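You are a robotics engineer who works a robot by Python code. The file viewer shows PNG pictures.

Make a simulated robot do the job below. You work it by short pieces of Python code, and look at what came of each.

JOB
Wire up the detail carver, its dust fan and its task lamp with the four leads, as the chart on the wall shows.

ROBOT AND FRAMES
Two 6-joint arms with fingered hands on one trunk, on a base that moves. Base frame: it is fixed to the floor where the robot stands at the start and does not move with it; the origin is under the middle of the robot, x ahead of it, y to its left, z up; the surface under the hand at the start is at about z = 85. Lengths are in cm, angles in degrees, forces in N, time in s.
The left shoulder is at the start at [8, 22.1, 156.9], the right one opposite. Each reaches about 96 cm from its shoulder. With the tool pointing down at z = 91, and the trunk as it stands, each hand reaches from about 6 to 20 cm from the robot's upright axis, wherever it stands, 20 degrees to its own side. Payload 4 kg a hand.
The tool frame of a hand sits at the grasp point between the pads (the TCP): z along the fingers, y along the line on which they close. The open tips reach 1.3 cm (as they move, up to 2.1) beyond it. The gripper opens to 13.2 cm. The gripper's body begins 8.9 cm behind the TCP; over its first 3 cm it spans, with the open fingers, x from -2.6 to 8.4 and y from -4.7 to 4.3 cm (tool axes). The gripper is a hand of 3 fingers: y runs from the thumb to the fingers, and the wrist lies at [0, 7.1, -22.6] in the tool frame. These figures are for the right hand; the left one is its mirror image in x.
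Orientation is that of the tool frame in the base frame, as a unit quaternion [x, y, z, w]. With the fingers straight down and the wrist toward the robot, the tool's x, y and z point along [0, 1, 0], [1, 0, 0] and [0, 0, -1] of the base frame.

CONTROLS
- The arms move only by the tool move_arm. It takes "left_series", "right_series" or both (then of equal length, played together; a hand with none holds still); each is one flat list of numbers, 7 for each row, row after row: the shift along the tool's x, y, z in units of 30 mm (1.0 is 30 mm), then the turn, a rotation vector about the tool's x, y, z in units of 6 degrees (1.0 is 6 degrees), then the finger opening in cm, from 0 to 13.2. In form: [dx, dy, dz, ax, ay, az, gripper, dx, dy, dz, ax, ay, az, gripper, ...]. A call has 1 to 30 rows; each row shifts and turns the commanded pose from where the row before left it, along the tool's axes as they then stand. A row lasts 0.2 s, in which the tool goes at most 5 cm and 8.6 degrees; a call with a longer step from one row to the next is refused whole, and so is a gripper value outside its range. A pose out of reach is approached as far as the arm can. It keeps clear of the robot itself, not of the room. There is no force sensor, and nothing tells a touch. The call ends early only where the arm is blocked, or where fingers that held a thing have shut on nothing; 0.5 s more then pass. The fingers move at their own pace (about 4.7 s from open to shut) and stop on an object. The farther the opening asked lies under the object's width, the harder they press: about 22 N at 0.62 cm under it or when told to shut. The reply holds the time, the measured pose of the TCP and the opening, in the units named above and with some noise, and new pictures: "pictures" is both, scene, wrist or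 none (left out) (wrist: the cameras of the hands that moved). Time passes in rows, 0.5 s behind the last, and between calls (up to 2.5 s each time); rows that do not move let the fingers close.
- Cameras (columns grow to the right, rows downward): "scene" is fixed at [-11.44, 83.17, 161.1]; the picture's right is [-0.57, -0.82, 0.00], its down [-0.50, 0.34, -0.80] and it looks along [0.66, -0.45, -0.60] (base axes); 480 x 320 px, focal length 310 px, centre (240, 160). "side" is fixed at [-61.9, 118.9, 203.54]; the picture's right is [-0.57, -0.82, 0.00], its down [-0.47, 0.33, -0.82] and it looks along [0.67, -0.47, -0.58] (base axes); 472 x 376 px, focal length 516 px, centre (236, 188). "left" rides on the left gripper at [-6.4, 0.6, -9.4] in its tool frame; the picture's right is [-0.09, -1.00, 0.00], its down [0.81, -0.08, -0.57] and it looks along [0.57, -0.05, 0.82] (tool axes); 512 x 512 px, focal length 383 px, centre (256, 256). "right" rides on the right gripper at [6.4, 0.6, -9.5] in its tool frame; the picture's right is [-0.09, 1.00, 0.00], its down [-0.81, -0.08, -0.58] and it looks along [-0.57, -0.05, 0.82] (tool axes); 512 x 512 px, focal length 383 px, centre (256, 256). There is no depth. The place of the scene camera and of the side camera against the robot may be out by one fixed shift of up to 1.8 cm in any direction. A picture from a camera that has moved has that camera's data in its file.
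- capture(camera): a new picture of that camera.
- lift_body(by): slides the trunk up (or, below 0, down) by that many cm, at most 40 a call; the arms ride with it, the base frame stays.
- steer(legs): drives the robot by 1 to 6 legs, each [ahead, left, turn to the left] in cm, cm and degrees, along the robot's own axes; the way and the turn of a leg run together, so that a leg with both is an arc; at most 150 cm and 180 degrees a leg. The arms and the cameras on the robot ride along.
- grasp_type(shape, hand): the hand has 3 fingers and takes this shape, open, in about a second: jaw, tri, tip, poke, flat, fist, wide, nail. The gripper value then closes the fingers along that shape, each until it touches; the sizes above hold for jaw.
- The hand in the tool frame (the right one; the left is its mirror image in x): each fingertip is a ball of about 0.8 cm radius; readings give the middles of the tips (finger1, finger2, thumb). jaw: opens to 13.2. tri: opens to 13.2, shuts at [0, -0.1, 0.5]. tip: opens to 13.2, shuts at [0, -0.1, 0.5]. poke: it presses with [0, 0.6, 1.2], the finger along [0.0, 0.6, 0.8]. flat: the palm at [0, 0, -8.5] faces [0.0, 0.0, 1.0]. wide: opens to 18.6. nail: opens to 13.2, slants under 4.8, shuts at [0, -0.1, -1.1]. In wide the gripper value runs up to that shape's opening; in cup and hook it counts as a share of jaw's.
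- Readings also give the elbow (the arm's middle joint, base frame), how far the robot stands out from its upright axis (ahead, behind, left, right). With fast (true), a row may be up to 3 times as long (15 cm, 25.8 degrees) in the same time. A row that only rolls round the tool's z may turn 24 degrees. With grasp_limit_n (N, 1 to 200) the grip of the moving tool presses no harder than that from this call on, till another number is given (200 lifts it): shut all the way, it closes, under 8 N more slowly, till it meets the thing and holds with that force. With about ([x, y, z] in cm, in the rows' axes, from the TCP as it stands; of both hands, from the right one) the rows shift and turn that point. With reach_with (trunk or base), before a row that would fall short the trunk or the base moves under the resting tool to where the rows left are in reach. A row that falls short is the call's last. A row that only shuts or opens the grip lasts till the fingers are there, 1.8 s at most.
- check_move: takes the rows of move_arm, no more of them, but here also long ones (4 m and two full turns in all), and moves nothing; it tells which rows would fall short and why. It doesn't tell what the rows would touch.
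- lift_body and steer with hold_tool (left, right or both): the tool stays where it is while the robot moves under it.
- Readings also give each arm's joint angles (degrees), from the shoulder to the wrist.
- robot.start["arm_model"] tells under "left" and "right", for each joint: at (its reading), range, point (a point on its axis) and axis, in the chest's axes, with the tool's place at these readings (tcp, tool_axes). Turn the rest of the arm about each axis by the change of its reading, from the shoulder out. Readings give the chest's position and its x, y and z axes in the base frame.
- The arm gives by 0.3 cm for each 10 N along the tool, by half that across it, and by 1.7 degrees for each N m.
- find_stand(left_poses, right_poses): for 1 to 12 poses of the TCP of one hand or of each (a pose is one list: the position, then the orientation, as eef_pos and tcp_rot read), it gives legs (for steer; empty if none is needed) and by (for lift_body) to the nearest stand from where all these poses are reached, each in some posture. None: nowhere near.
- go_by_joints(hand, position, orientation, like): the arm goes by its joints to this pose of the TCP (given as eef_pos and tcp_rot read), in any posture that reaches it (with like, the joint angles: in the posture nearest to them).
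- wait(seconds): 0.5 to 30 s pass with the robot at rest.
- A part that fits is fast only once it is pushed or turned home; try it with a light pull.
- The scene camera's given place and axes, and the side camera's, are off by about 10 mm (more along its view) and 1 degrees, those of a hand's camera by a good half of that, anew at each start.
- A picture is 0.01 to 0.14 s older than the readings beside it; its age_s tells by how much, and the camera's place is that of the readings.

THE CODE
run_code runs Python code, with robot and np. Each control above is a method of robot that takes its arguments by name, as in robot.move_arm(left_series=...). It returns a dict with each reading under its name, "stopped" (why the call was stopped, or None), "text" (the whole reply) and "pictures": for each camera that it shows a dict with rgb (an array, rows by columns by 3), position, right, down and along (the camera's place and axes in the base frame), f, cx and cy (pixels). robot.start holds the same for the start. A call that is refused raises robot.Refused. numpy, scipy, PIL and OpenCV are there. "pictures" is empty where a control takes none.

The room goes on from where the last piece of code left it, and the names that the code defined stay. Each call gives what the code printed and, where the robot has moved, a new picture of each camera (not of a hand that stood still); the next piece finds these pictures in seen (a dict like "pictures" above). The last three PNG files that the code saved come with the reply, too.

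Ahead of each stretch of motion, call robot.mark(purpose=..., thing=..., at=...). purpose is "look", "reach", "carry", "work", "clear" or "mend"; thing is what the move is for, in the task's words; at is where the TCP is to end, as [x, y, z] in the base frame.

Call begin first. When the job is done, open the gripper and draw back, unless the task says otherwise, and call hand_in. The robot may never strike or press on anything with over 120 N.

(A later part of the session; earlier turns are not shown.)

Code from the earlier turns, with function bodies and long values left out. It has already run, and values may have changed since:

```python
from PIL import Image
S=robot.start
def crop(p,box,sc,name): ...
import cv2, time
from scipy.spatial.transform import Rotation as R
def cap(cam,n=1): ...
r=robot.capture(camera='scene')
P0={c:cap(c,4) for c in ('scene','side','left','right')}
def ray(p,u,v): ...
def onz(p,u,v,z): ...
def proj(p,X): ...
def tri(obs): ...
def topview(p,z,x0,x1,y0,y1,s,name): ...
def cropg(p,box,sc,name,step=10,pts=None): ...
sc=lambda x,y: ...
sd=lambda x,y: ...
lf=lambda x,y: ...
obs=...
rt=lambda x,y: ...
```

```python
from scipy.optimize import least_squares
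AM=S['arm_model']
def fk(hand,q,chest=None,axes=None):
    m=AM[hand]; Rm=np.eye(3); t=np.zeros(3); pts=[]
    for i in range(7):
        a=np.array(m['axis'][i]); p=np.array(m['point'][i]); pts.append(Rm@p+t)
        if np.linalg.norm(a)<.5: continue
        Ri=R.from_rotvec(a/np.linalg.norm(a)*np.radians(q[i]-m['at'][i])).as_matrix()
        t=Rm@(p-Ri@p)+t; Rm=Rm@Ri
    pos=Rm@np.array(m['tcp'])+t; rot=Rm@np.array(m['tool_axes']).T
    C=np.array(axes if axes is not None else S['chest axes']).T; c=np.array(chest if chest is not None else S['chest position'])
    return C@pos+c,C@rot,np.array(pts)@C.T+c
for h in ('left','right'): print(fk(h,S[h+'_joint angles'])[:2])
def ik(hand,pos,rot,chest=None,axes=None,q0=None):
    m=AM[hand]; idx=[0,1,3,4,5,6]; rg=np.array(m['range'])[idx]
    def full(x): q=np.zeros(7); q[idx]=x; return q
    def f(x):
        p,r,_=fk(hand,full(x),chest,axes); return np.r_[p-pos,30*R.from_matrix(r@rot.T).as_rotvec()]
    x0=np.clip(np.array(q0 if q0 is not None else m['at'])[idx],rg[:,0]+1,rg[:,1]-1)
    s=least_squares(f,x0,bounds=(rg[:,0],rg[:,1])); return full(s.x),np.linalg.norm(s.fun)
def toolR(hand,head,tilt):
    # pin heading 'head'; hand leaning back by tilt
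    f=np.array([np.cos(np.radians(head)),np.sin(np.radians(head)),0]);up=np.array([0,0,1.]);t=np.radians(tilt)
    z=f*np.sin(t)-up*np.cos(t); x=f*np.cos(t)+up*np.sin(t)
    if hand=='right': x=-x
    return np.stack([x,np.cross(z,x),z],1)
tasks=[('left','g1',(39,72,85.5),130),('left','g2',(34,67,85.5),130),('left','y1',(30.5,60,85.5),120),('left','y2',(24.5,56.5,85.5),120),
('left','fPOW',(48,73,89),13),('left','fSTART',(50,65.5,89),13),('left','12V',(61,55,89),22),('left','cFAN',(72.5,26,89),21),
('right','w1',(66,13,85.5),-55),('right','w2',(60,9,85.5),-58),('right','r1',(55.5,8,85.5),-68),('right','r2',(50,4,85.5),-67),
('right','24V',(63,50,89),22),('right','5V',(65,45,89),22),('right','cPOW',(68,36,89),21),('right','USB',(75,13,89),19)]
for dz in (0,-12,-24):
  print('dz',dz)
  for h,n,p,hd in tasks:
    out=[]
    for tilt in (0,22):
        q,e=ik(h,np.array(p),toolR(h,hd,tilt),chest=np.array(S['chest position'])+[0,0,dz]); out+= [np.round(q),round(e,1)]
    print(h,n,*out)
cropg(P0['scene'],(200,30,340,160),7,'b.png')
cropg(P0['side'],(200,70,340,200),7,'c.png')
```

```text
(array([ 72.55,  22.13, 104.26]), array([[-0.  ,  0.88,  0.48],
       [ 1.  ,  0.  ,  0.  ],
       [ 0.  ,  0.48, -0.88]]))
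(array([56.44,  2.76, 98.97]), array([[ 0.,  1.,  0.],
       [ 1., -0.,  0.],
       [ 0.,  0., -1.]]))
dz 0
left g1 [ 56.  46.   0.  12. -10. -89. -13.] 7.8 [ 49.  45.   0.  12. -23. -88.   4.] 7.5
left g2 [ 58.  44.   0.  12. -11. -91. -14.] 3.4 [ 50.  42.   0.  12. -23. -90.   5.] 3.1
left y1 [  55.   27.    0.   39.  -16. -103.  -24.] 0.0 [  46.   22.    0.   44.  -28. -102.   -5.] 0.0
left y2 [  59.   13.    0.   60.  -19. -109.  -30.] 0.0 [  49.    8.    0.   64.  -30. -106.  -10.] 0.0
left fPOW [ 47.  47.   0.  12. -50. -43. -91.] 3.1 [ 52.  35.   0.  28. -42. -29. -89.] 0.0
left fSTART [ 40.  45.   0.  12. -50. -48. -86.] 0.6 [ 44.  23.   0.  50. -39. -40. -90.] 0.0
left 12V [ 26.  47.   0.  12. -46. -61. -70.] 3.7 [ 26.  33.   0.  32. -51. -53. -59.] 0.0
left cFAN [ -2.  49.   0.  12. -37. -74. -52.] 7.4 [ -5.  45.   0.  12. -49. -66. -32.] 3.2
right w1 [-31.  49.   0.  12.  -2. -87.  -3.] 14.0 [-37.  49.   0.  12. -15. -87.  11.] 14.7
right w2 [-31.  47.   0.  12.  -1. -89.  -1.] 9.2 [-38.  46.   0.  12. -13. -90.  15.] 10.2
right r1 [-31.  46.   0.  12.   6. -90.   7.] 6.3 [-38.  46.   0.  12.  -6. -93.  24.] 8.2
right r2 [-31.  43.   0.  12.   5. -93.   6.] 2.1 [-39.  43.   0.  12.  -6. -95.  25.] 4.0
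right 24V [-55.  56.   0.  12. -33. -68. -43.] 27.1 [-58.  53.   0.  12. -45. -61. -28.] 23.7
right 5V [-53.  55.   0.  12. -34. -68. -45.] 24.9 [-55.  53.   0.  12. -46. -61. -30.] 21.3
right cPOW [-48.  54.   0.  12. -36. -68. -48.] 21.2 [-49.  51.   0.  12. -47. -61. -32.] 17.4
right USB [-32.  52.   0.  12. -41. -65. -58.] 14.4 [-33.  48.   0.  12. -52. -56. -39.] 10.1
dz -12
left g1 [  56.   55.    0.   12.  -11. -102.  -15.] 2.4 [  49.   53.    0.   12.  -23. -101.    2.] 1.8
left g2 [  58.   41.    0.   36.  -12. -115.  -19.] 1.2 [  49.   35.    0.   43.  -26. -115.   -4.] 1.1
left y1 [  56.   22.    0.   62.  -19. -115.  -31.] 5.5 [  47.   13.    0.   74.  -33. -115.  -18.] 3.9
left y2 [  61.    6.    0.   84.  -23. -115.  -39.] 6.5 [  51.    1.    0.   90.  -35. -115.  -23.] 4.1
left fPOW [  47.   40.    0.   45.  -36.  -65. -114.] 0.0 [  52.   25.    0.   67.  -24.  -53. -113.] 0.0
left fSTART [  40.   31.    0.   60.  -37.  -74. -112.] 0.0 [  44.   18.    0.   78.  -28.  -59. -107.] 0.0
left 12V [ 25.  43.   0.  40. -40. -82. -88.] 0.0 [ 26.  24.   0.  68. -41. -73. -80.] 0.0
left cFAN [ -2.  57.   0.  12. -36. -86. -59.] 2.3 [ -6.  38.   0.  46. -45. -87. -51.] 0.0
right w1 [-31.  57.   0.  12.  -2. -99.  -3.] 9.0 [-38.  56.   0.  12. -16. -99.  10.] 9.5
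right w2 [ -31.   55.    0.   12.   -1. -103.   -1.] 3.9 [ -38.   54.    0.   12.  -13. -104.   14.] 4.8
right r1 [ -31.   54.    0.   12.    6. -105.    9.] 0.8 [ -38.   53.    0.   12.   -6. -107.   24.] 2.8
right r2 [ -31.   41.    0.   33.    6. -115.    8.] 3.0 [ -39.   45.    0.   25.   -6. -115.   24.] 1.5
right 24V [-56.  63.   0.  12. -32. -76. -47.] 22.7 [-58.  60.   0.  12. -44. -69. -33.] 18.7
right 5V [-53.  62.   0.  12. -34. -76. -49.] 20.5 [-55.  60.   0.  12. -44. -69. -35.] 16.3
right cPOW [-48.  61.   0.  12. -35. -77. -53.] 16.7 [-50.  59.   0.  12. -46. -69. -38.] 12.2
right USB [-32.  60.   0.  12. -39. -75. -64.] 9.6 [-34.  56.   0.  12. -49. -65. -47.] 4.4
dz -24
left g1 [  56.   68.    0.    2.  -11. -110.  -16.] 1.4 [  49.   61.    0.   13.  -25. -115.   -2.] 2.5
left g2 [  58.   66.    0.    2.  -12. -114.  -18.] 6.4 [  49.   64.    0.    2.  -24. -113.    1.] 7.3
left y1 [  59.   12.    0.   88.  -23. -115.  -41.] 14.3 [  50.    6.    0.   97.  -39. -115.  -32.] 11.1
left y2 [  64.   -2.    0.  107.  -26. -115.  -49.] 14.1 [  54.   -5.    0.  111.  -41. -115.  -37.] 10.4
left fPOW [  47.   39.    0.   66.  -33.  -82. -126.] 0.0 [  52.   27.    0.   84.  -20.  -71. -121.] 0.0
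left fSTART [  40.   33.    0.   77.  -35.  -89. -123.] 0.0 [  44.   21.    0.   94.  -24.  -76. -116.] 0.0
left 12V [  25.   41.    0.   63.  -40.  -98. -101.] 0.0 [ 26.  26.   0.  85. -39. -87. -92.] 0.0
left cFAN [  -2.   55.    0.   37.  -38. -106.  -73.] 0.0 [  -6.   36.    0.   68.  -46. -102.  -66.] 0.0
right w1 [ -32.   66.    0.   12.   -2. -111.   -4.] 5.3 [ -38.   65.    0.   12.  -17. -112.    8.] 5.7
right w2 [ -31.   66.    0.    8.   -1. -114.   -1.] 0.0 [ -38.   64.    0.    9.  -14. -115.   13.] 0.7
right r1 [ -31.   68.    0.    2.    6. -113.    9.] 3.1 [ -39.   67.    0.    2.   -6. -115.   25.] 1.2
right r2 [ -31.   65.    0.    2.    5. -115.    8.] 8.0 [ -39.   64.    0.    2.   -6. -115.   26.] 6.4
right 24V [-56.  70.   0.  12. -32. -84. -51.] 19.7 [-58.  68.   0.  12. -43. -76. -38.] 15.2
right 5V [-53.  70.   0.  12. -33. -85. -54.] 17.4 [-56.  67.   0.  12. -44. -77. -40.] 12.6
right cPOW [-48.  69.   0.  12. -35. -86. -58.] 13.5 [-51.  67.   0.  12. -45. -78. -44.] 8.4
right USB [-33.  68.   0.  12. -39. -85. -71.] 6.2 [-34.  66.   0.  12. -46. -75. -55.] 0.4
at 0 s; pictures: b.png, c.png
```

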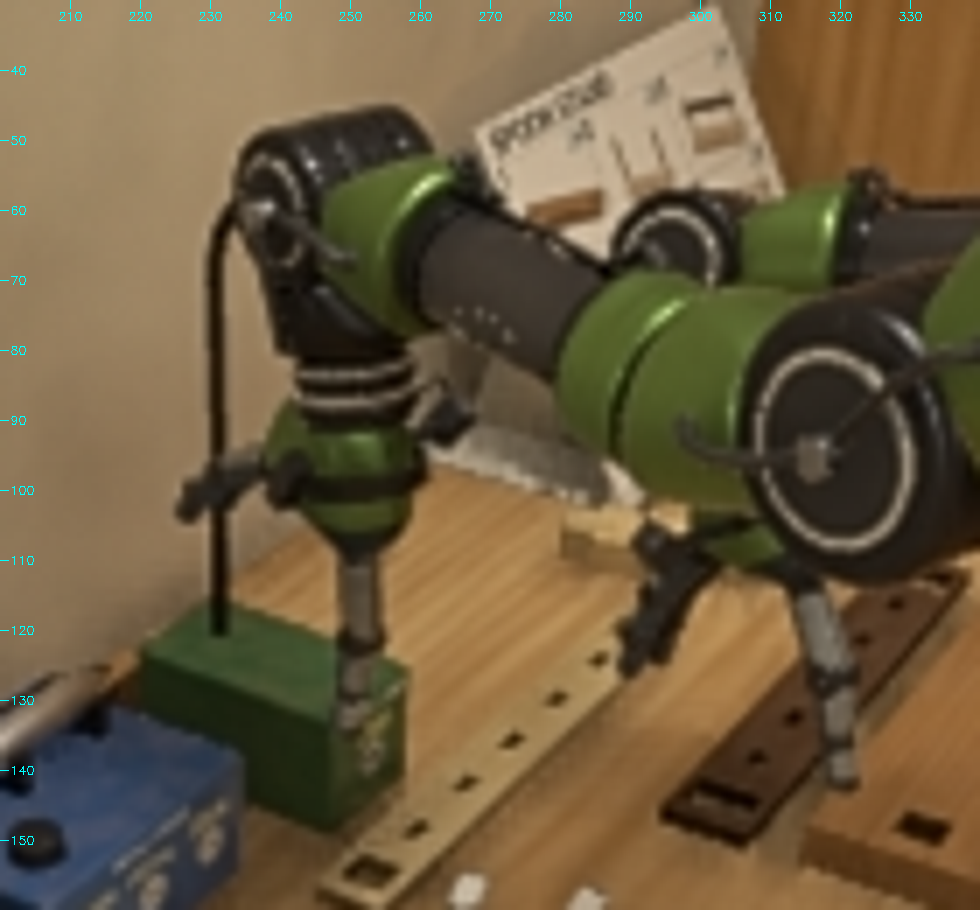

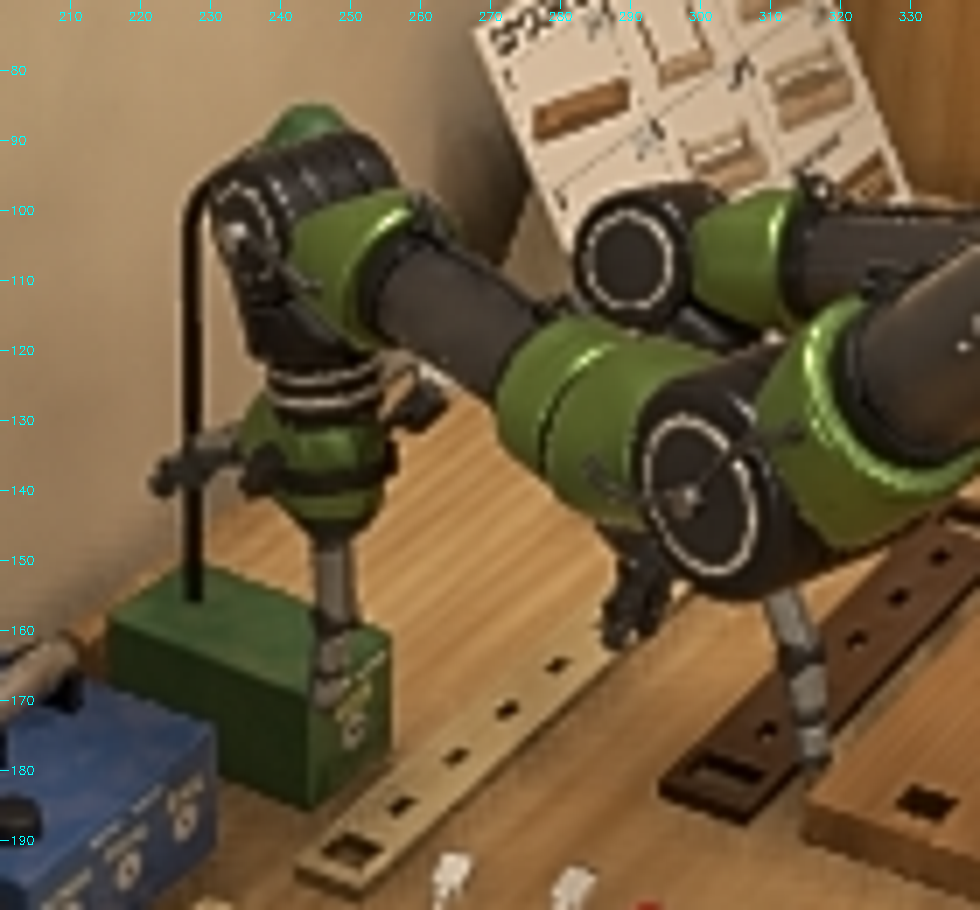

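```python
def chest_at(bx,by,bh,dz):
    Rz=R.from_euler('z',bh,degrees=True).as_matrix()
    return Rz@np.array([0.57,0.16,0])+[bx,by,156.97+dz],Rz.T
def feas(h,p,hd,tilt,b,dz):
    c,ax=chest_at(*b,dz)
    sh=c+ax.T@np.array([7.4,22 if h=='left' else -22,0]); ph=np.degrees(np.arctan2(p[1]-sh[1],p[0]-sh[0]))
    q7=np.clip((hd-ph-90) if h=='left' else -(hd-ph+90),-165,165)
    q0=[(ph-b[2])*(1 if h=='left' else -1),25,0,50,-30,-70,q7]
    return ik(h,np.array(p,float),toolR(h,hd,tilt),c,ax,q0)
for b,dzs,names in [((0,0,0),(-10,-15,-20),['w1','w2','r1','r2','24V','5V','cPOW','USB','cFAN']),((0,14,0),(0,-5),['g1','g2','y1','y2','fPOW','fSTART','12V','cFAN'])]:
  for dz in dzs:
    print(b,dz)
    for h,n,p,hd in tasks:
        if n not in names: continue
        out=[]
        for tilt,up in ((0,0),(20,0),(20,15)):
            q,e=feas('left',np.array(p)+[0,0,up],hd,tilt,b,dz); out+=[np.round(q[[0,1,3,4,5,6]]).astype(int),round(e,1)]
        print('  ',n,*out)
ps=[robot.capture(camera='left')['pictures']['left'] for i in range(5)]
for p in ps: print(p['position'],p['along']*1000,p['age_s'])
print(np.std(ps[0]['rgb'].astype(float)-ps[1]['rgb']))
```

```text
(0, 0, 0) -10
   cFAN [ -2  56  12 -36 -84 -57] 3.0 [ -5  41  37 -44 -84 -49] 0.0 [  -5   38   67  -45 -104  -68] 0.0
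   w1 [ -14   26   58  -34  -60 -120] 0.0 [  -8   16   71  -20  -47 -121] 0.0 [  -8   18   94  -15  -71 -130] 0.0
   w2 [ -20   17   72  -34  -66 -120] 0.0 [ -14    8   82  -21  -51 -119] 0.0 [ -14   10  104  -17  -74 -128] 0.0
   r1 [ -22    9   82  -30  -64 -129] 0.0 [ -14    2   90  -13  -49 -132] 0.0 [ -14    5  111  -10  -73 -137] 0.0
   r2 [ -31    4   89  -33  -70 -121] 0.0 [ -23   -4   96  -21  -52 -120] 0.0 [ -23   -1  118  -17  -76 -129] 0.0
   24V [ 20  44  33 -41 -81 -80] 0.0 [ 20  25  63 -42 -75 -74] 0.0 [ 20  27  85 -41 -93 -90] 0.0
   5V [ 15  46  29 -40 -83 -76] 0.0 [ 14  26  62 -43 -79 -70] 0.0 [ 14  28  84 -43 -96 -86] 0.0
   cPOW [  7  55  12 -39 -81 -64] 0.1 [  5  29  57 -44 -83 -62] 0.0 [   5   30   81  -45 -101  -79] 0.0
   USB [-13  57  12 -33 -86 -51] 5.9 [-16  54  12 -43 -80 -34] 1.9 [ -16   47   50  -44 -105  -56] 0.0
(0, 0, 0) -15
   cFAN [ -2  59  12 -36 -89 -60] 1.3 [ -5  38  51 -44 -92 -57] 0.0 [  -5   40   72  -47 -109  -74] 0.0
   w1 [ -14   25   68  -32  -68 -125] 0.0 [  -8   16   80  -18  -55 -125] 0.0 [  -8   20   99  -15  -78 -132] 0.0
   w2 [ -20   17   81  -32  -73 -125] 0.0 [ -14    8   91  -19  -59 -123] 0.0 [ -14   13  109  -16  -82 -130] 0.0
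   r1 [ -22    9   91  -28  -72 -134] 0.0 [ -14    1   98  -12  -57 -134] 0.0 [ -14    8  117  -10  -82 -139] 0.0
   r2 [ -31    5   97  -32  -77 -126] 0.0 [ -23   -5  105  -19  -60 -123] 0.0 [ -23    2  124  -16  -85 -131] 0.0
   24V [ 20  41  48 -40 -90 -88] 0.0 [ 20  25  72 -41 -81 -80] 0.0 [ 20  30  89 -41 -99 -95] 0.0
   5V [ 15  42  46 -40 -93 -84] 0.0 [ 14  26  71 -42 -85 -76] 0.0 [  14   31   88  -43 -102  -91] 0.0
   cPOW [  7  45  40 -39 -95 -76] 0.0 [  5  28  67 -44 -90 -68] 0.0 [   5   33   85  -46 -106  -84] 0.0
   USB [-13  60  12 -33 -91 -53] 4.2 [-17  56  16 -43 -86 -39] 0.0 [ -16   48   56  -46 -110  -62] 0.0
(0, 0, 0) -20
   cFAN [ -2  58  23 -37 -98 -66] 0.0 [ -5  37  60 -44 -98 -63] 0.0 [  -5   43   76  -49 -113  -79] 0.0
   w1 [ -14   25   76  -30  -75 -130] 0.0 [  -8   16   88  -16  -63 -127] 0.0 [  -8   24  103  -14  -85 -134] 0.0
   w2 [ -20   18   88  -31  -80 -129] 0.0 [ -14    8   98  -18  -66 -126] 0.0 [ -14   17  113  -16  -89 -133] 0.0
   r1 [ -22   10   98  -27  -79 -137] 0.0 [ -14    2  105  -11  -65 -136] 0.0 [ -14   12  121  -10  -90 -140] 0.0
   r2 [ -31    6  104  -31  -84 -130] 0.0 [ -23   -3  112  -18  -68 -126] 0.0 [ -23    7  128  -16  -93 -134] 0.0
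   24V [ 20  40  58 -40 -97 -94] 0.0 [ 20  26  79 -41 -87 -85] 0.0 [  20   34   93  -42 -104 -100] 0.0
   5V [  15   41   56  -40 -100  -89] 0.0 [ 14  26  78 -42 -91 -81] 0.0 [  14   34   92  -44 -106  -96] 0.0
   cPOW [   7   43   51  -40 -103  -82] 0.0 [  5  29  75 -44 -96 -74] 0.0 [   5   36   88  -47 -110  -89] 0.0
   USB [-13  64  12 -33 -96 -56] 2.7 [-17  48  40 -43 -98 -50] 0.0 [ -16   51   61  -48 -114  -67] 0.0
(0, 14, 0) 0
   g1 [ 48  42  12  -5 -93  -6] 0.9 [ 40  41  12 -15 -93  12] 1.3 [  40   46   23  -16 -115    8] 5.9
   g2 [  49   20   50   -6 -110   -9] 0.0 [  39   20   47  -16 -109    9] 0.0 [  41    9   78  -21 -115    0] 10.1
   y1 [  44    5   70  -10 -115  -15] 0.0 [  33    4   69  -19 -114    3] 0.0 [  37   -9  101  -25 -115   -9] 9.8
   y2 [  47   -5   82  -12 -115  -18] 0.2 [  33   -7   81  -19 -115    3] 0.0 [  39  -20  112  -25 -115  -12] 8.9
   fPOW [ 36  25  48 -42 -63 -97] 0.0 [ 40  12  65 -38 -48 -91] 0.0 [  40   10   94  -29  -70 -108] 0.0
   fSTART [ 27  20  56 -41 -71 -92] 0.0 [ 30   7  72 -41 -56 -83] 0.0 [  30    6   99  -34  -76 -100] 0.0
   12V [ 13  45  12 -42 -71 -61] 0.7 [ 11  22  51 -46 -70 -56] 0.0 [ 11  18  83 -43 -90 -76] 0.0
   cFAN [-14  49  12 -32 -79 -44] 8.7 [-17  47  12 -43 -73 -27] 5.4 [-18  46  36 -42 -96 -43] 0.0
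(0, 14, 0) -5
   g1 [  48   32   40   -6 -112   -8] 0.0 [  40   32   37  -16 -110    8] 0.0 [  40   60    2  -15 -113   10] 7.9
   g2 [  49   18   59   -6 -115  -10] 2.4 [  39   17   58  -17 -115    6] 2.0 [  42    4   91  -24 -115   -5] 13.4
   y1 [  45    2   79  -11 -115  -17] 3.9 [  34    0   79  -20 -115    0] 3.3 [  39  -13  111  -27 -115  -14] 12.6
   y2 [  48  -10   92  -13 -115  -21] 3.8 [  35  -11   92  -21 -115   -1] 3.2 [  42  -24  122  -28 -115  -18] 11.4
   fPOW [  36   22   62  -39  -71 -104] 0.0 [ 40  10  77 -33 -56 -98] 0.0 [  40   11  100  -28  -77 -112] 0.0
   fSTART [ 27  18  68 -40 -78 -99] 0.0 [ 30   6  82 -37 -63 -90] 0.0 [  30    7  106  -33  -83 -104] 0.0
   12V [ 12  35  41 -40 -85 -74] 0.0 [ 11  19  64 -44 -78 -64] 0.0 [ 11  19  90 -43 -96 -81] 0.0
   cFAN [-14  53  12 -32 -84 -46] 6.4 [-18  50  12 -42 -78 -29] 2.9 [ -18   43   49  -43 -104  -50] 0.0
[ 68.79  15.68 112.31] [ 344.5  572.4 -744.1] 0.046
[ 68.79  15.68 112.31] [ 344.5  572.4 -744.1] 0.046
[ 68.79  15.68 112.31] [ 344.5  572.4 -744.1] 0.046
[ 68.79  15.68 112.31] [ 344.5  572.4 -744.1] 0.046
[ 68.79  15.68 112.31] [ 344.5  572.4 -744.1] 0.046
4.0602665002591065
at 0 s; pictures: none, as the robot has not moved
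```

```python
from scipy.spatial.transform import Slerp
import pickle
st={'r':S}
LOG=[]
def pose(h='left',r=None):
    r=r or st['r']; return np.array(r[h+'_eef_pos'],float),R.from_quat(r[h+'_tcp_rot']).as_matrix()
CMD={h:list(pose(h)) for h in ('left','right')}
GR={'left':13.2,'right':13.2}
def path(h,wps,vmax=4.0,wmax=8.0,n=None,smooth=True,rnd=0.25):
    # wps: list of (pos,rot); rounded polyline, eased at both ends
    ps=[CMD[h][0]]+[np.array(w[0],float) for w in wps]; rs=[CMD[h][1]]+[w[1] for w in wps]
    L=[max(np.linalg.norm(ps[i+1]-ps[i])/vmax,np.degrees(R.from_matrix(rs[i].T@rs[i+1]).magnitude())/wmax,1e-4) for i in range(len(ps)-1)]
    T=np.r_[0,np.cumsum(L)]; sl=Slerp(T,R.from_matrix(np.array(rs))); ps=np.array(ps)
    def P(t): return np.array([np.interp(t,T,ps[:,k]) for k in range(3)])
    if n is None: n=int(np.ceil(T[-1]+(1.0 if smooth and T[-1]>2 else 0)-1e-6))
    n=max(n,1); w=np.ones(n)
    if smooth and n>3: w[0]=w[-1]=0.5
    ts=np.cumsum(w)/w.sum()*T[-1]; out=[]
    for t in ts:
        t=min(t,T[-1]); hw=min(t,T[-1]-t,rnd*2*min(L)) if len(L)>1 else 0
        out.append((np.mean([P(t+d) for d in np.linspace(-hw,hw,9)],0),sl(t).as_matrix()))
    return out
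def torows(h,pts,grip):
    p,r=CMD[h]; rows=[]
    g=np.broadcast_to(grip,(len(pts),))
    for (p2,r2),gi in zip(pts,g):
        rows+=list(r.T@(p2-p)/3)+list(np.degrees(R.from_matrix(r.T@r2).as_rotvec())/6)+[float(gi)]; p,r=p2,r2
    return [float(x) for x in rows]
def report(r,h='left'):
    st['r']=r; p,m=pose(h); LOG.append({k:v for k,v in r.items() if k!='pictures'})
    print('t',r['clock'],'stop',r['stopped'],'pos',p,'err',p-CMD[h][0],'rot err',np.degrees(R.from_matrix(m@CMD[h][1].T).as_rotvec()),'grip',r[h+'_grip_width'],'q',r[h+'_joint angles'],'chest',r['chest position'])
def go(wps,grip=None,h='left',check=False,**kw):
    extra={k:kw.pop(k) for k in ('grasp_limit_n','reach_with') if k in kw}
    if grip is None: grip=GR[h]
    pts=path(h,wps,**kw); rows=torows(h,pts,grip)
    if check: print(len(pts),robot.check_move(**{h+'_series':rows})['text']); return
    r=robot.move_arm(**{h+'_series':rows},**extra); CMD[h]=list(pts[-1]); GR[h]=float(np.ravel(grip)[-1]); report(r,h)
    if r['stopped']: print(r['text'])
    return r
V={}
def view(name,n=6,h='left'):
    p=cap(h,n); p['tcp']=pose(h); p['cmd']=[CMD[h][0].copy(),CMD[h][1].copy()]; p['tips']=np.array(st['r'][h+'_fingertips']); V[name]=p
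    Image.fromarray(p['rgb']).save('/tmp/'+name+'.jpg',quality=95); return p
view('v0')
pk,rk,jp=fk('right',[10,-5,0,95,0,-85,0]); print(pk,rk,jp)
for zz in (93,): print('post',onz(P0['scene'],231.3,120.5,zz))
o,d=ray(P0['side'],242,90)
for x in (74,78,82,86): print(o+d*(x-o[0])/d[0])
LA=(np.array([58,21,108.]),toolR('left',75,5))
pl=path('left',[LA]); pr=path('right',[(pk,R.from_matrix(rk).as_matrix())]); print(len(pl),len(pr))
n=max(len(pl),len(pr))
pl=path('left',[LA],n=n); pr=path('right',[(pk,R.from_matrix(rk).as_matrix())],n=n)
print(robot.check_move(left_series=torows('left',pl,4),right_series=torows('right',pr,13.2))['text'])
```

```text
[ 52.99 -29.96  94.56] [[ 0.17  0.7   0.7 ]
 [ 0.98 -0.12 -0.12]
 [ 0.    0.71 -0.71]] [[  8.02 -22.03 167.35]
 [  8.02 -22.04 156.98]
 [  7.05 -21.87 145.77]
 [  8.52 -22.12 119.3 ]
 [ 19.3  -24.02 115.51]
 [ 42.2  -28.07 115.51]
 [ 42.81 -28.17 108.54]]
post [88.31 19.39 93.  ]
[ 74.    21.2  127.02]
[ 78.    18.32 124.76]
[ 82.    15.45 122.51]
[ 86.    12.57 120.26]
6 10
left hand would fall short: row 4, 5, 6, 7, 8, 9, 10 (row 4: joint 5 at its end (1 is at the shoulder); short by 2.0 cm and 4.0 degrees; no clear posture reaches the last pose from here; it does with the base 42.4 cm ahead and -42.4 to the left; with reach_with the robot looks for a place from which the rows are in reach)
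right hand would fall short: row 1, 2, 3, 4, 5, 6, 7, 8, 9, 10 (row 1: joint 5 at its end (1 is at the shoulder); short by 1.7 cm and 2.0 degrees; another posture of the arm reaches the last pose; with reach_with the robot looks for a place from which the rows are in reach)
left fingertips at the last pose, as now bent (base frame): [[64.7, 17.9, 107.5], [65.3, 20.2, 107.7], [50.6, 22.9, 107.7]]
right fingertips at the last pose, as now bent (base frame): [[58.5, -29.8, 99.5], [58.1, -32.2, 99.5], [47.9, -29.1, 89.0]]
at 0 s; pictures: scene, side
```

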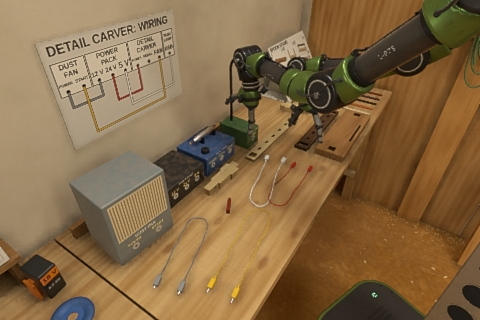

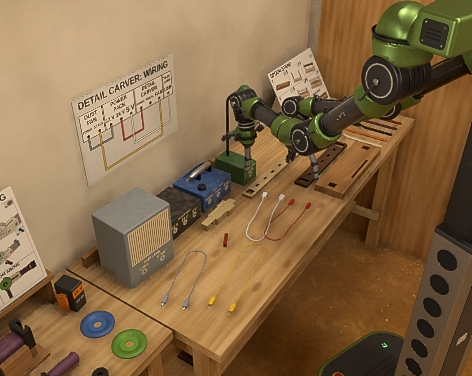

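```python
def chest(): return np.array(st['r']['chest position']),np.array(st['r']['chest axes'])
def jpath(h,q1,n,goal=None,ease=True):
    q0=np.array(st['r'][h+'_joint angles'],float); c,ax=chest()
    p0,r0,_=fk(h,q0,c,ax); r0=R.from_matrix(r0); dp0=CMD[h][0]-p0; dr0=(R.from_matrix(CMD[h][1])*r0.inv()).as_rotvec()
    dp1=np.zeros(3);dr1=np.zeros(3)
    if goal is not None:
        p1,r1,_=fk(h,q1,c,ax); dp1=goal[0]-p1; dr1=(R.from_matrix(goal[1])*R.from_matrix(r1).inv()).as_rotvec()
    w=np.ones(n)
    if ease and n>3: w[0]=w[-1]=.5
    out=[]
    for s in np.cumsum(w)/w.sum():
        p,r,_=fk(h,q0+s*(np.array(q1)-q0),c,ax)
        out.append((p+dp0*(1-s)+dp1*s,(R.from_rotvec(dr0*(1-s)+dr1*s)*R.from_matrix(r)).as_matrix()))
    return out
def maxstep(h,pts):
    a=np.array(torows(h,pts,0)).reshape(-1,7); return np.linalg.norm(a[:,:3],axis=1).max()*3,np.linalg.norm(a[:,3:6],axis=1).max()*6
p0,r0=pose('left'); pc=V['v0']
CAMP=r0.T@(pc['position']-p0); CAMR=R.from_matrix(r0.T@np.stack([pc['right'],pc['down'],pc['along']],1)).as_matrix(); print(CAMP,CAMR)
def camat(p,r):
    M=r@CAMR; return dict(position=p+r@CAMP,right=M[:,0],down=M[:,1],along=M[:,2],f=383.1,cx=256.,cy=256.)
qR=[20,-15,0,122,0,-85,0]; print(fk('right',qR))
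pr=jpath('right',qR,14); print(maxstep('right',pr)); print(np.array([p for p,_ in pr]))
qL,e=feas('left',(54,17,113),-58,15,(0,0,0),0); print(qL,e)
pl=jpath('left',qL,20); print(maxstep('left',pl))
for p,r in pl:
    c=camat(p,r); print(p,np.round(np.degrees(np.arctan2(r[1,0],r[0,0]))),np.round(proj(c,[[51,21,85],[46,28,85],[65.5,45,89],[75.5,13,89],[65.5,13,85],[60,9,85],[50,4,85]])).astype(int).tolist())
print(robot.check_move(left_series=torows('left',pl[:14],4),right_series=torows('right',pr,13.2))['text'])
```

```text
[-6.49  0.54 -9.38] [[-0.09  0.81  0.57]
 [-1.   -0.08 -0.05]
 [-0.   -0.58  0.82]]
(array([ 49.72, -37.21, 109.33]), array([[ 0.34,  0.44,  0.83],
       [ 0.94, -0.16, -0.3 ],
       [ 0.  ,  0.88, -0.47]]), array([[  8.02, -22.03, 167.35],
       [  8.01, -22.04, 156.98],
       [  5.28, -21.04, 146.11],
       [  2.34, -19.97, 119.78],
       [ 13.22, -23.93, 119.36],
       [ 34.12, -31.54, 126.16],
       [ 36.59, -32.43, 119.67]]))
(np.float64(4.2961390004320865), np.float64(5.389077361376967))
[[ 57.57   1.24  97.95]
 [ 59.05  -1.88  96.85]
 [ 60.17  -5.15  96.09]
 [ 60.92  -8.53  95.68]
 [ 61.28 -11.97  95.62]
 [ 61.25 -15.42  95.91]
 [ 60.84 -18.83  96.57]
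 [ 60.04 -22.17  97.58]
 [ 58.87 -25.38  98.95]
 [ 57.36 -28.43 100.67]
 [ 55.52 -31.26 102.74]
 [ 53.39 -33.85 105.13]
 [ 51.   -36.17 107.85]
 [ 49.72 -37.21 109.33]]
[  -6.11    3.37    0.    118.52  -14.02  -82.01 -139.51] 5.940363496777964e-12
(np.float64(1.6644092043143255), np.float64(7.980306004635114))
[ 72.93  21.56 104.01] 86.0 [[918, 195], [938, 355], [409, 433], [367, -45], [602, -38], [855, -181], [1948, -681]]
[ 72.98  20.33 104.45] 79.0 [[1003, 166], [1077, 346], [458, 459], [361, -4], [595, -27], [835, -192], [2034, -874]]
[ 72.81  19.14 104.93] 71.0 [[1098, 122], [1257, 320], [515, 483], [358, 31], [588, -20], [811, -202], [2053, -1063]]
[ 72.44  18.   105.44] 64.0 [[1200, 60], [1494, 267], [582, 503], [359, 60], [581, -16], [780, -211], [1974, -1211]]
[ 71.87  16.92 105.97] 56.0 [[1302, -24], [1813, 170], [660, 520], [362, 84], [573, -13], [743, -217], [1796, -1286]]
[ 71.11  15.94 106.5 ] 49.0 [[1395, -129], [2248, 0], [751, 532], [367, 104], [564, -11], [702, -218], [1547, -1272]]
[ 70.19  15.06 107.01] 41.0 [[1461, -251], [2839, -291], [860, 536], [373, 121], [553, -10], [656, -214], [1272, -1183]]
[ 69.12  14.31 107.5 ] 34.0 [[1483, -378], [3607, -772], [988, 528], [380, 135], [539, -9], [609, -204], [1014, -1048]]
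[ 67.93  13.7  107.96] 26.0 [[1446, -492], [4453, -1486], [1139, 504], [387, 147], [525, -8], [562, -189], [793, -896]]
[ 66.64  13.24 108.39] 18.0 [[1349, -575], [4991, -2305], [1313, 456], [395, 155], [508, -5], [516, -169], [617, -744]]
[ 65.28  12.94 108.8 ] 10.0 [[1205, -615], [4713, -2814], [1504, 376], [402, 162], [490, -2], [473, -146], [482, -604]]
[ 63.87  12.81 109.18] 2.0 [[1038, -611], [3706, -2734], [1696, 255], [408, 166], [471, 4], [433, -120], [381, -479]]
[ 62.44  12.85 109.55] -6.0 [[870, -571], [2594, -2286], [1858, 93], [414, 169], [451, 11], [397, -92], [306, -370]]
[ 61.    13.05 109.93] -14.0 [[718, -509], [1742, -1781], [1948, -97], [418, 171], [431, 20], [366, -63], [252, -275]]
[ 59.58  13.43 110.32] -23.0 [[589, -435], [1173, -1355], [1925, -284], [420, 172], [411, 31], [339, -33], [213, -192]]
[ 58.2   13.97 110.74] -31.0 [[484, -358], [807, -1023], [1785, -431], [420, 173], [392, 44], [316, -3], [185, -119]]
[ 56.88  14.66 111.22] -39.0 [[401, -282], [571, -768], [1561, -513], [419, 174], [374, 59], [297, 27], [167, -54]]
[ 55.61  15.49 111.78] -47.0 [[337, -210], [417, -572], [1307, -529], [415, 176], [357, 76], [281, 58], [155, 3]]
[ 54.42  16.45 112.43] -55.0 [[288, -143], [315, -417], [1067, -496], [410, 180], [341, 95], [269, 87], [148, 55]]
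[ 53.85  16.97 112.8 ] -58.0 [[268, -112], [278, -352], [959, -468], [407, 182], [334, 105], [264, 102], [146, 79]]
every row is in reach
left fingertips at the last pose, as now bent (base frame): [[57.0, 6.9, 112.1], [59.1, 6.3, 113.1], [63.9, 19.0, 106.7]]
right fingertips at the last pose, as now bent (base frame): [[53.6, -37.5, 115.7], [52.8, -39.7, 115.7], [46.5, -36.2, 102.6]]
at 0 s; pictures: scene, side
```

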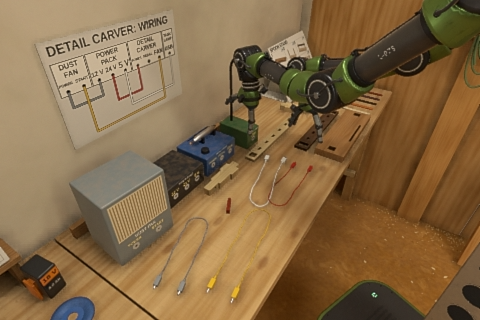

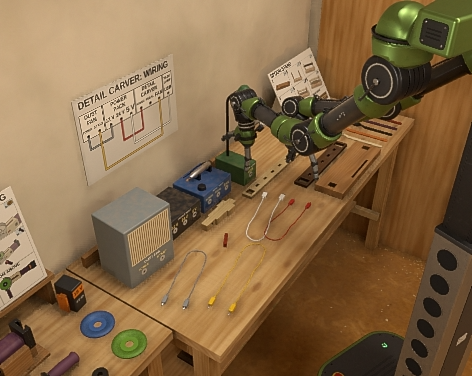

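```python
P0['scene']=cap('scene',16);P0['side']=cap('side',16)
cropg(P0['scene'],(245,150,320,215),13,'a.png')
cropg(P0['side'],(240,185,315,250),13,'b.png')
```

```text
at 0 s; pictures: a.png, b.png
```

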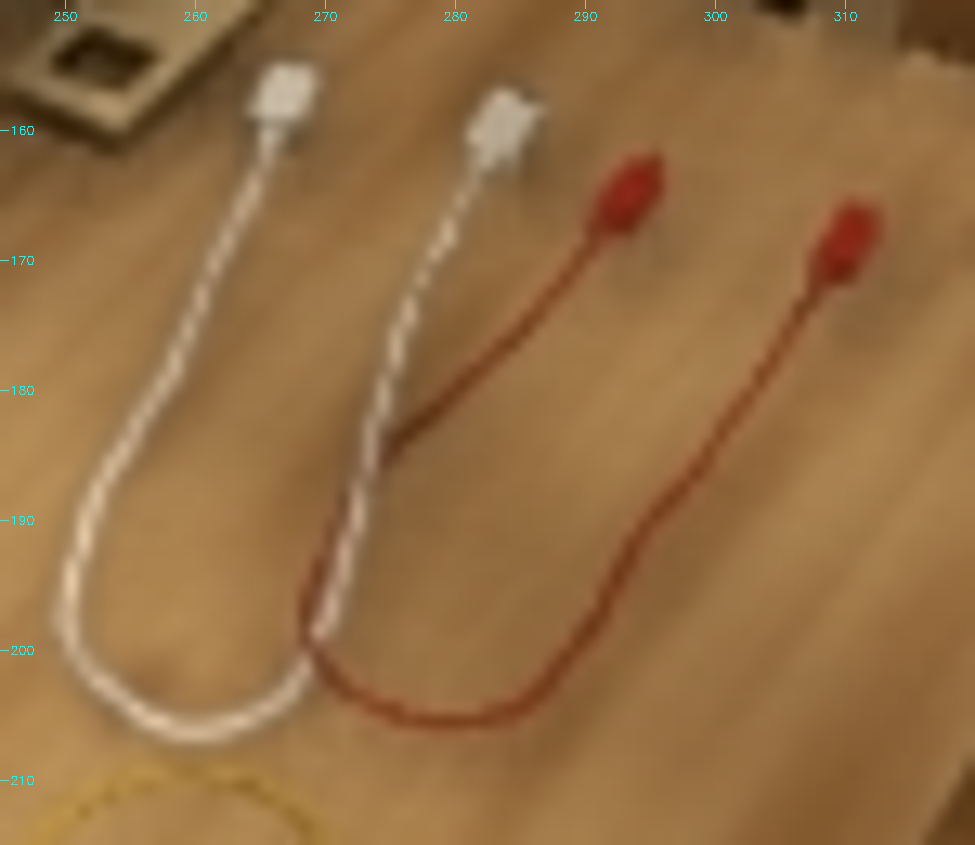

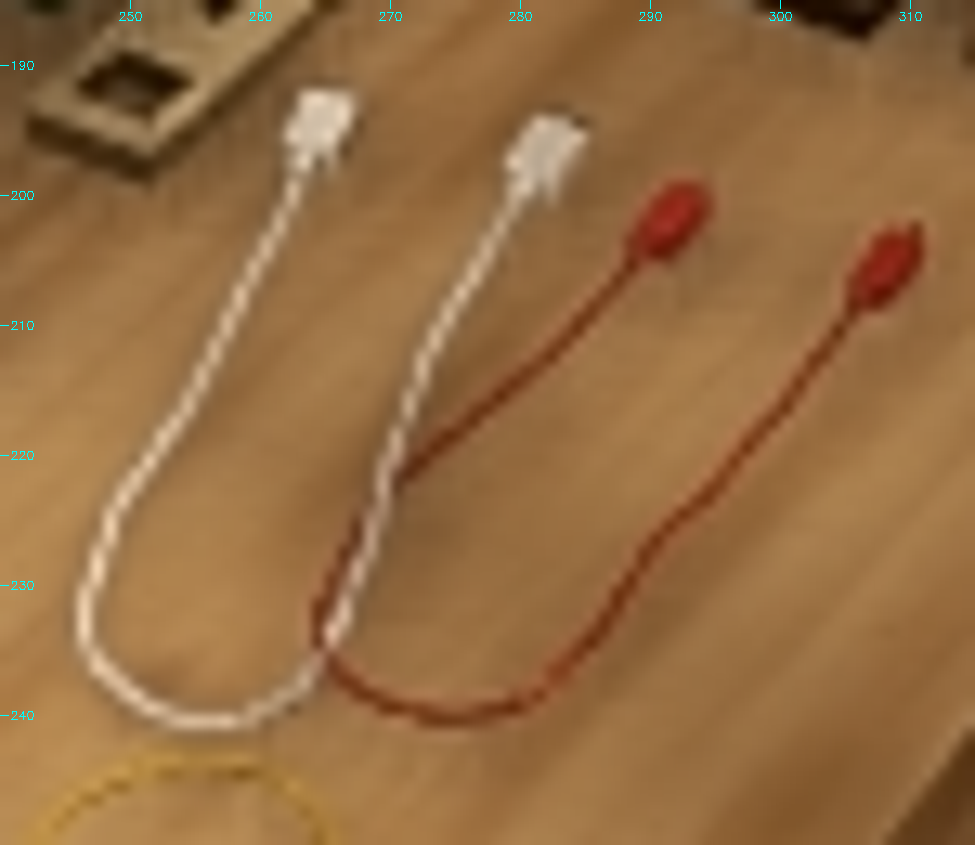

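```python
LA=(np.array([55,22,109.]),toolR('left',20,15))
qA,e=feas('left',LA[0],20,15,(0,0,0),0); print(qA,e)
n=12
pl=jpath('left',qA,n,goal=LA); pr=jpath('right',qR,n)
pr=[(p+[0,0,3.0*np.sin(np.pi*(i+0.5)/n)*(i<n-1)*min(1,i/3)],r) for i,(p,r) in enumerate(pr)]
print(maxstep('left',pl),maxstep('right',pr)); print(np.array([p for p,_ in pl]))
Ls=torows('left',pl,3.0);Rs=torows('right',pr,13.2)
ck=robot.check_move(left_series=Ls,right_series=Rs)['text'];print(ck)
if ck.startswith('every') and maxstep('right',pr)[0]<5 and maxstep('left',pl)[1]<8.6:
    robot.mark(purpose='reach',thing='white lead, first plug',at=[60,9,86])
    r=robot.grasp_type(shape='nail',hand='left'); print(r['text'])
    r=robot.move_arm(left_series=Ls,right_series=Rs); CMD['left']=list(pl[-1]);CMD['right']=list(pr[-1]);GR['left']=3.0
    report(r); print(r['text']); view('v1')
```

```text
[ -11.17   11.88    0.    100.17  -46.16 -115.    -72.99] 0.38129698076604823
(np.float64(2.402089560098107), np.float64(7.655796083821732)) (np.float64(4.645634235943431), np.float64(6.358381685776001))
[[ 72.42  21.93 103.9 ]
 [ 71.47  21.48 104.1 ]
 [ 70.35  21.1  104.33]
 [ 69.07  20.8  104.62]
 [ 67.62  20.6  104.95]
 [ 66.03  20.51 105.35]
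 [ 64.3   20.53 105.82]
 [ 62.44  20.67 106.36]
 [ 60.45  20.92 106.99]
 [ 58.35  21.28 107.72]
 [ 56.14  21.74 108.55]
 [ 55.    22.   109.  ]]
left hand would fall short: row 12 (row 12: joint 5 at its end (1 is at the shoulder); short by 0.8 cm and 1.0 degrees; no clear posture reaches the last pose from here; it does with the base -10.0 cm ahead and 0.0 to the left; it does with the tool turned by [13.0, -6.0, 3.0] degrees about the base axes; with reach_with the robot looks for a place from which the rows are in reach)
left fingertips at the last pose, as now bent (base frame): [[56.4, 14.6, 108.3], [58.6, 15.4, 108.9], [52.4, 29.0, 108.7]]
right fingertips at the last pose, as now bent (base frame): [[53.6, -37.5, 115.7], [52.7, -39.7, 115.7], [46.5, -36.2, 102.6]]
at 0 s; pictures: scene, side
```

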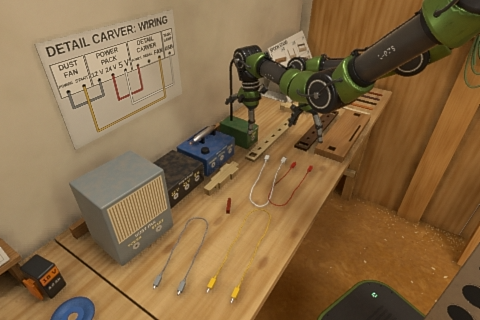

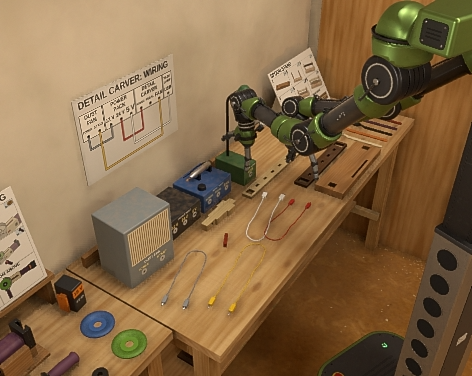

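```python
LA=(np.array([58,20,107.5]),toolR('left',15,18))
qA,e=feas('left',LA[0],15,18,(0,0,0),0); print(qA,e)
pl=jpath('left',qA,n,goal=LA)
print(maxstep('left',pl),maxstep('right',pr))
Ls=torows('left',pl,3.0);Rs=torows('right',pr,13.2)
ck=robot.check_move(left_series=Ls,right_series=Rs)['text'];print(ck)
if ck.startswith('every') and maxstep('right',pr)[0]<5 and maxstep('left',pl)[1]<8.6:
    robot.mark(purpose='reach',thing='white lead, first plug',at=[60,9,86])
    r=robot.grasp_type(shape='nail',hand='left'); print(r['text'])
    r=robot.move_arm(left_series=Ls,right_series=Rs); CMD['left']=list(pl[-1]);CMD['right']=list(pr[-1]);GR['left']=3.0
    report(r); print(r['text']); view('v1')
```

```text
[ -13.48   13.8     0.     94.76  -45.75 -109.12  -70.53] 3.3594991309798484e-13
(np.float64(1.9962977240188882), np.float64(7.772154602247436)) (np.float64(4.645634235943431), np.float64(6.358381685776001))
every row is in reach
left fingertips at the last pose, as now bent (base frame): [[58.8, 12.5, 106.8], [61.0, 13.1, 107.5], [56.0, 27.2, 107.2]]
right fingertips at the last pose, as now bent (base frame): [[53.6, -37.5, 115.7], [52.7, -39.7, 115.7], [46.5, -36.2, 102.6]]
clock: 0.9
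left_eef_pos: [72.87, 22.26, 103.82]
left_tcp_rot: [0.684, 0.686, 0.174, 0.174]
left_grip_width: 13.17
left_shape: nail
left_fingertips: [[-1.18, 7.39, 0.45], [1.21, 7.37, 0.49], [0.04, -7.49, 0.39]]
left_joint angles: [0.1, 36.7, 0.0, 56.5, 0.0, -104.5, -0.1]
left_elbow: [33.5, 22.12, 129.12]
right_eef_pos: [56.7, 2.73, 98.6]
right_tcp_rot: [0.707, 0.707, -0.001, 0.0]
right_grip_width: 13.21
right_shape: jaw
right_fingertips: [[1.16, 7.33, 0.55], [-1.23, 7.43, 0.48], [-0.01, -7.54, 0.49]]
right_joint angles: [-24.1, 41.7, 0.0, 37.7, 16.9, -115.8, 26.5]
right_elbow: [33.16, -10.8, 131.33]
trunk travel left (down, up): [-82.1, 1.9]
robot x, y, heading: [-0.05, -0.0, 0.1]
stands out: [80.7, 29.0, 29.4, 31.4]
chest position: [0.57, 0.16, 156.97]
chest axes: [[1.0, 0.0, -0.0035], [0.0, 1.0, -0.0007], [0.0035, 0.0007, 1.0]]
t 4.6 stop None pos [ 57.93  19.91 107.5 ] err [-0.07 -0.09  0.  ] rot err [-0.05  0.13 -0.12] grip 3.03 q [-13.4, 13.7, 0.0, 95.7, -45.9, -109.5, -71.2] chest [0.32, -0.08, 156.92]
clock: 4.6
left_eef_pos: [57.93, 19.91, 107.5]
left_tcp_rot: [0.98, 0.128, 0.154, -0.02]
left_grip_width: 3.03
left_shape: nail
left_fingertips: [[-1.25, 2.26, -1.11], [1.18, 2.33, -1.05], [0.06, -2.43, -1.17]]
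left_joint angles: [-13.4, 13.7, 0.0, 95.7, -45.9, -109.5, -71.2]
left_elbow: [20.46, 19.16, 121.54]
right_eef_pos: [49.51, -37.22, 109.4]
right_tcp_rot: [0.702, 0.491, 0.294, 0.423]
right_grip_width: 13.21
right_shape: jaw
right_fingertips: [[1.16, 7.33, 0.55], [-1.23, 7.43, 0.48], [-0.01, -7.54, 0.49]]
right_joint angles: [20.3, -15.5, 0.0, 122.8, 0.0, -85.2, -0.3]
right_elbow: [1.81, -19.71, 119.69]
left joints allow a turn about the tool's z of: [100.0, -10.0]
right joints allow a turn about the tool's z of: [160.0, -170.0]
trunk travel left (down, up): [-82.1, 1.9]
robot x, y, heading: [-0.05, -0.0, 0.1]
stands out: [60.8, 29.0, 30.7, 40.8]
chest position: [0.32, -0.08, 156.92]
chest axes: [[1.0, 0.0, -0.0017], [0.0, 1.0, 0.0003], [0.0017, -0.0003, 1.0]]
at 5 s; pictures: scene, right, left, side
```

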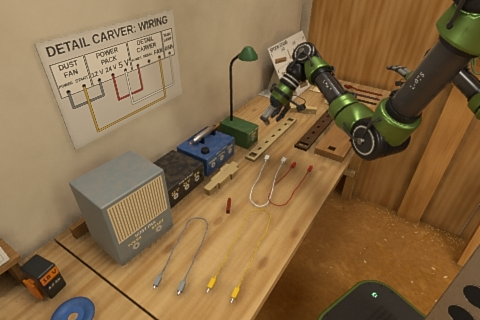

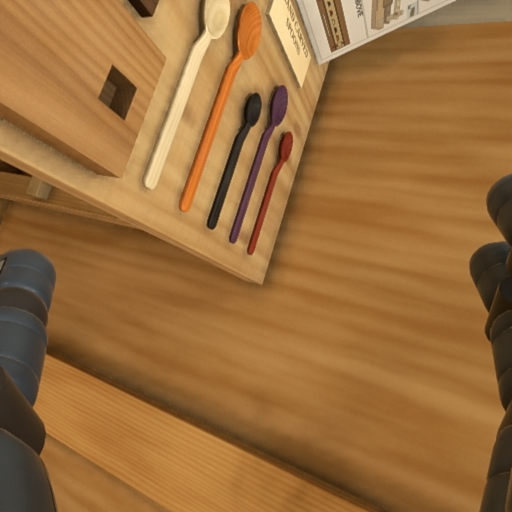

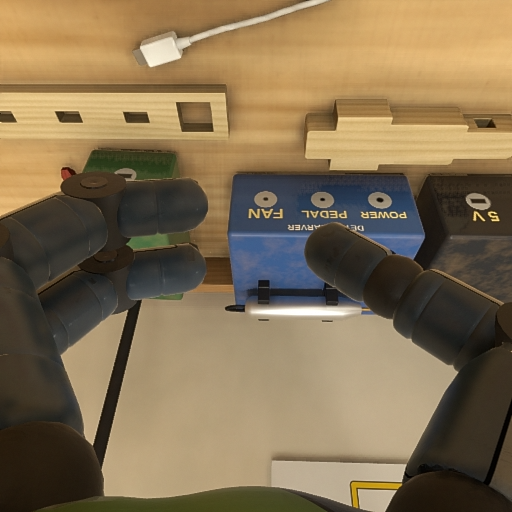

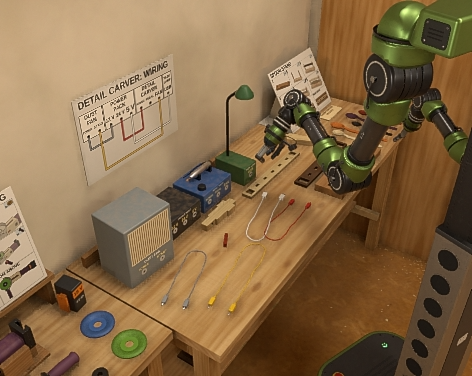

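```python
cropg(V['v1'],(50,130,400,320),3.2,'a.png',20,pts=proj(V['v1'],V['v1']['tips']@V['v1']['tcp'][1].T+V['v1']['tcp'][0]))
cropg(V['v1'],(120,10,220,80),10,'b.png',10)
cropg(V['v1'],(350,170,512,240),7,'c.png',10)
```

```text
at 5 s; pictures: a.png, b.png, c.png
```

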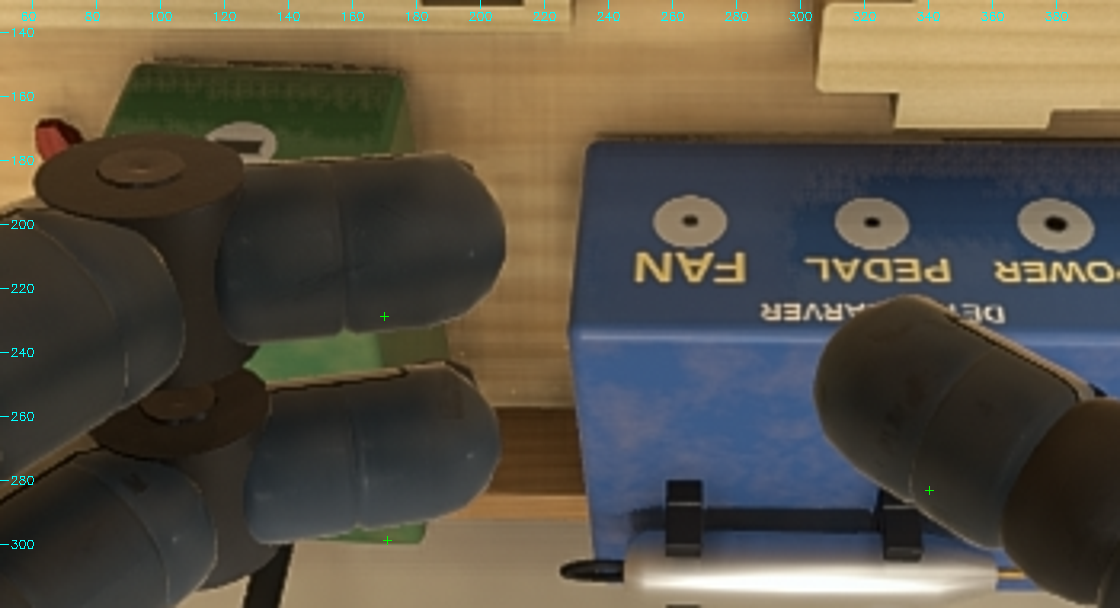

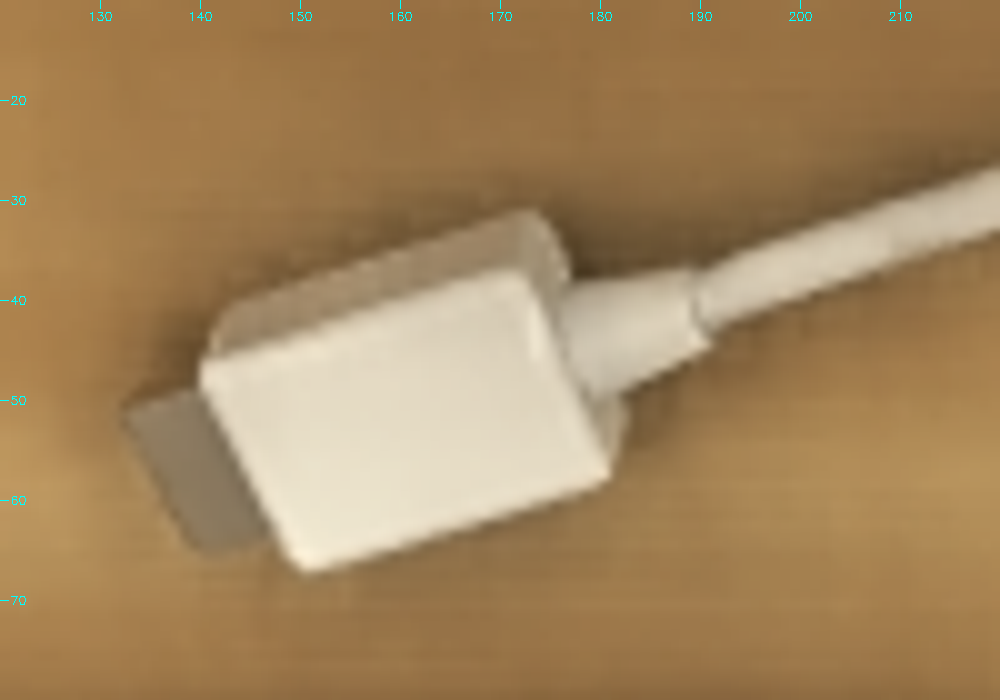

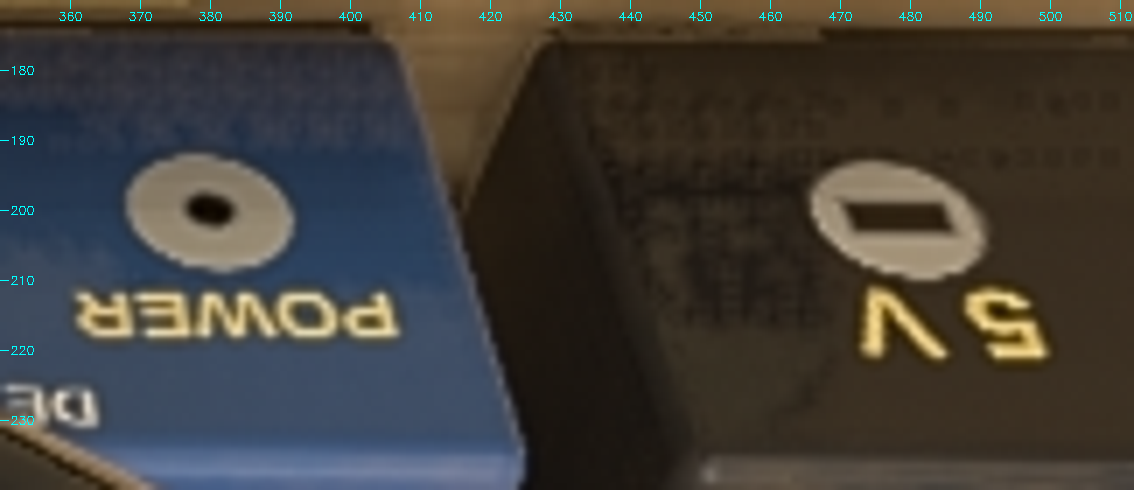

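```python
def blob(p,u,v,rad=22,show=False):
    # centre of the light socket disc (hole filled), from its outline
    g=p['rgb'].astype(np.float32)[...,0]; s=6
    u0,v0=int(u-rad),int(v-rad); pad=np.pad(g,100,mode='edge')[v0+100:v0+100+2*rad,u0+100:u0+100+2*rad]
    b=cv2.resize(pad,None,fx=s,fy=s,interpolation=cv2.INTER_CUBIC)
    t,m=cv2.threshold(np.clip(b,0,255).astype(np.uint8),0,255,cv2.THRESH_OTSU)
    cs,_=cv2.findContours(m,cv2.RETR_EXTERNAL,cv2.CHAIN_APPROX_NONE)
    c=[c for c in cs if cv2.pointPolygonTest(c,((u-u0)*s,(v-v0)*s),False)>0][0]
    (x,y),(a,bb),an=cv2.fitEllipse(c)
    return np.array([u0+(x+.5)/s,v0+(y+.5)/s]),(round(a/s,1),round(bb/s,1),round(an))
OBS={}
def add(n,v,u,w,sig=0.5): OBS.setdefault(n,{})[v]=(float(u),float(w),sig)
for n,(x,y) in dict(cFAN=(275,252),cPED=(305,466),cPOW=(329,648),V5=(364,901),V24=(381,1025),V12=(396,1135)).items(): add(n,'v0',250+x/3,100+y/3)
for n,(u,v) in dict(cFAN=(265.5,199),cPED=(322.5,199.5),cPOW=(380,200),V5=(478,201)).items():
    c,e=blob(V['v1'],u,v); print(n,c,e); add(n,'v1',*c)
cropg(V['v0'],(330,0,512,260),4,'a.png',20)
cropg(V['v1'],(150,70,420,190),4,'b.png',20)
cropg(V['v0'],(0,120,512,320),2.2,'c.png',20,pts=proj(V['v0'],V['v0']['tips']@V['v0']['tcp'][1].T+V['v0']['tcp'][0]))
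```

```text
cFAN [265.71 199.39] (16.0, 22.7, 90)
cPED [322.54 200.04] (16.1, 22.9, 98)
cPOW [379.98 200.53] (15.8, 23.8, 102)
V5 [478.3  201.58] (15.2, 25.4, 108)
at 5 s; pictures: a.png, b.png, c.png
```

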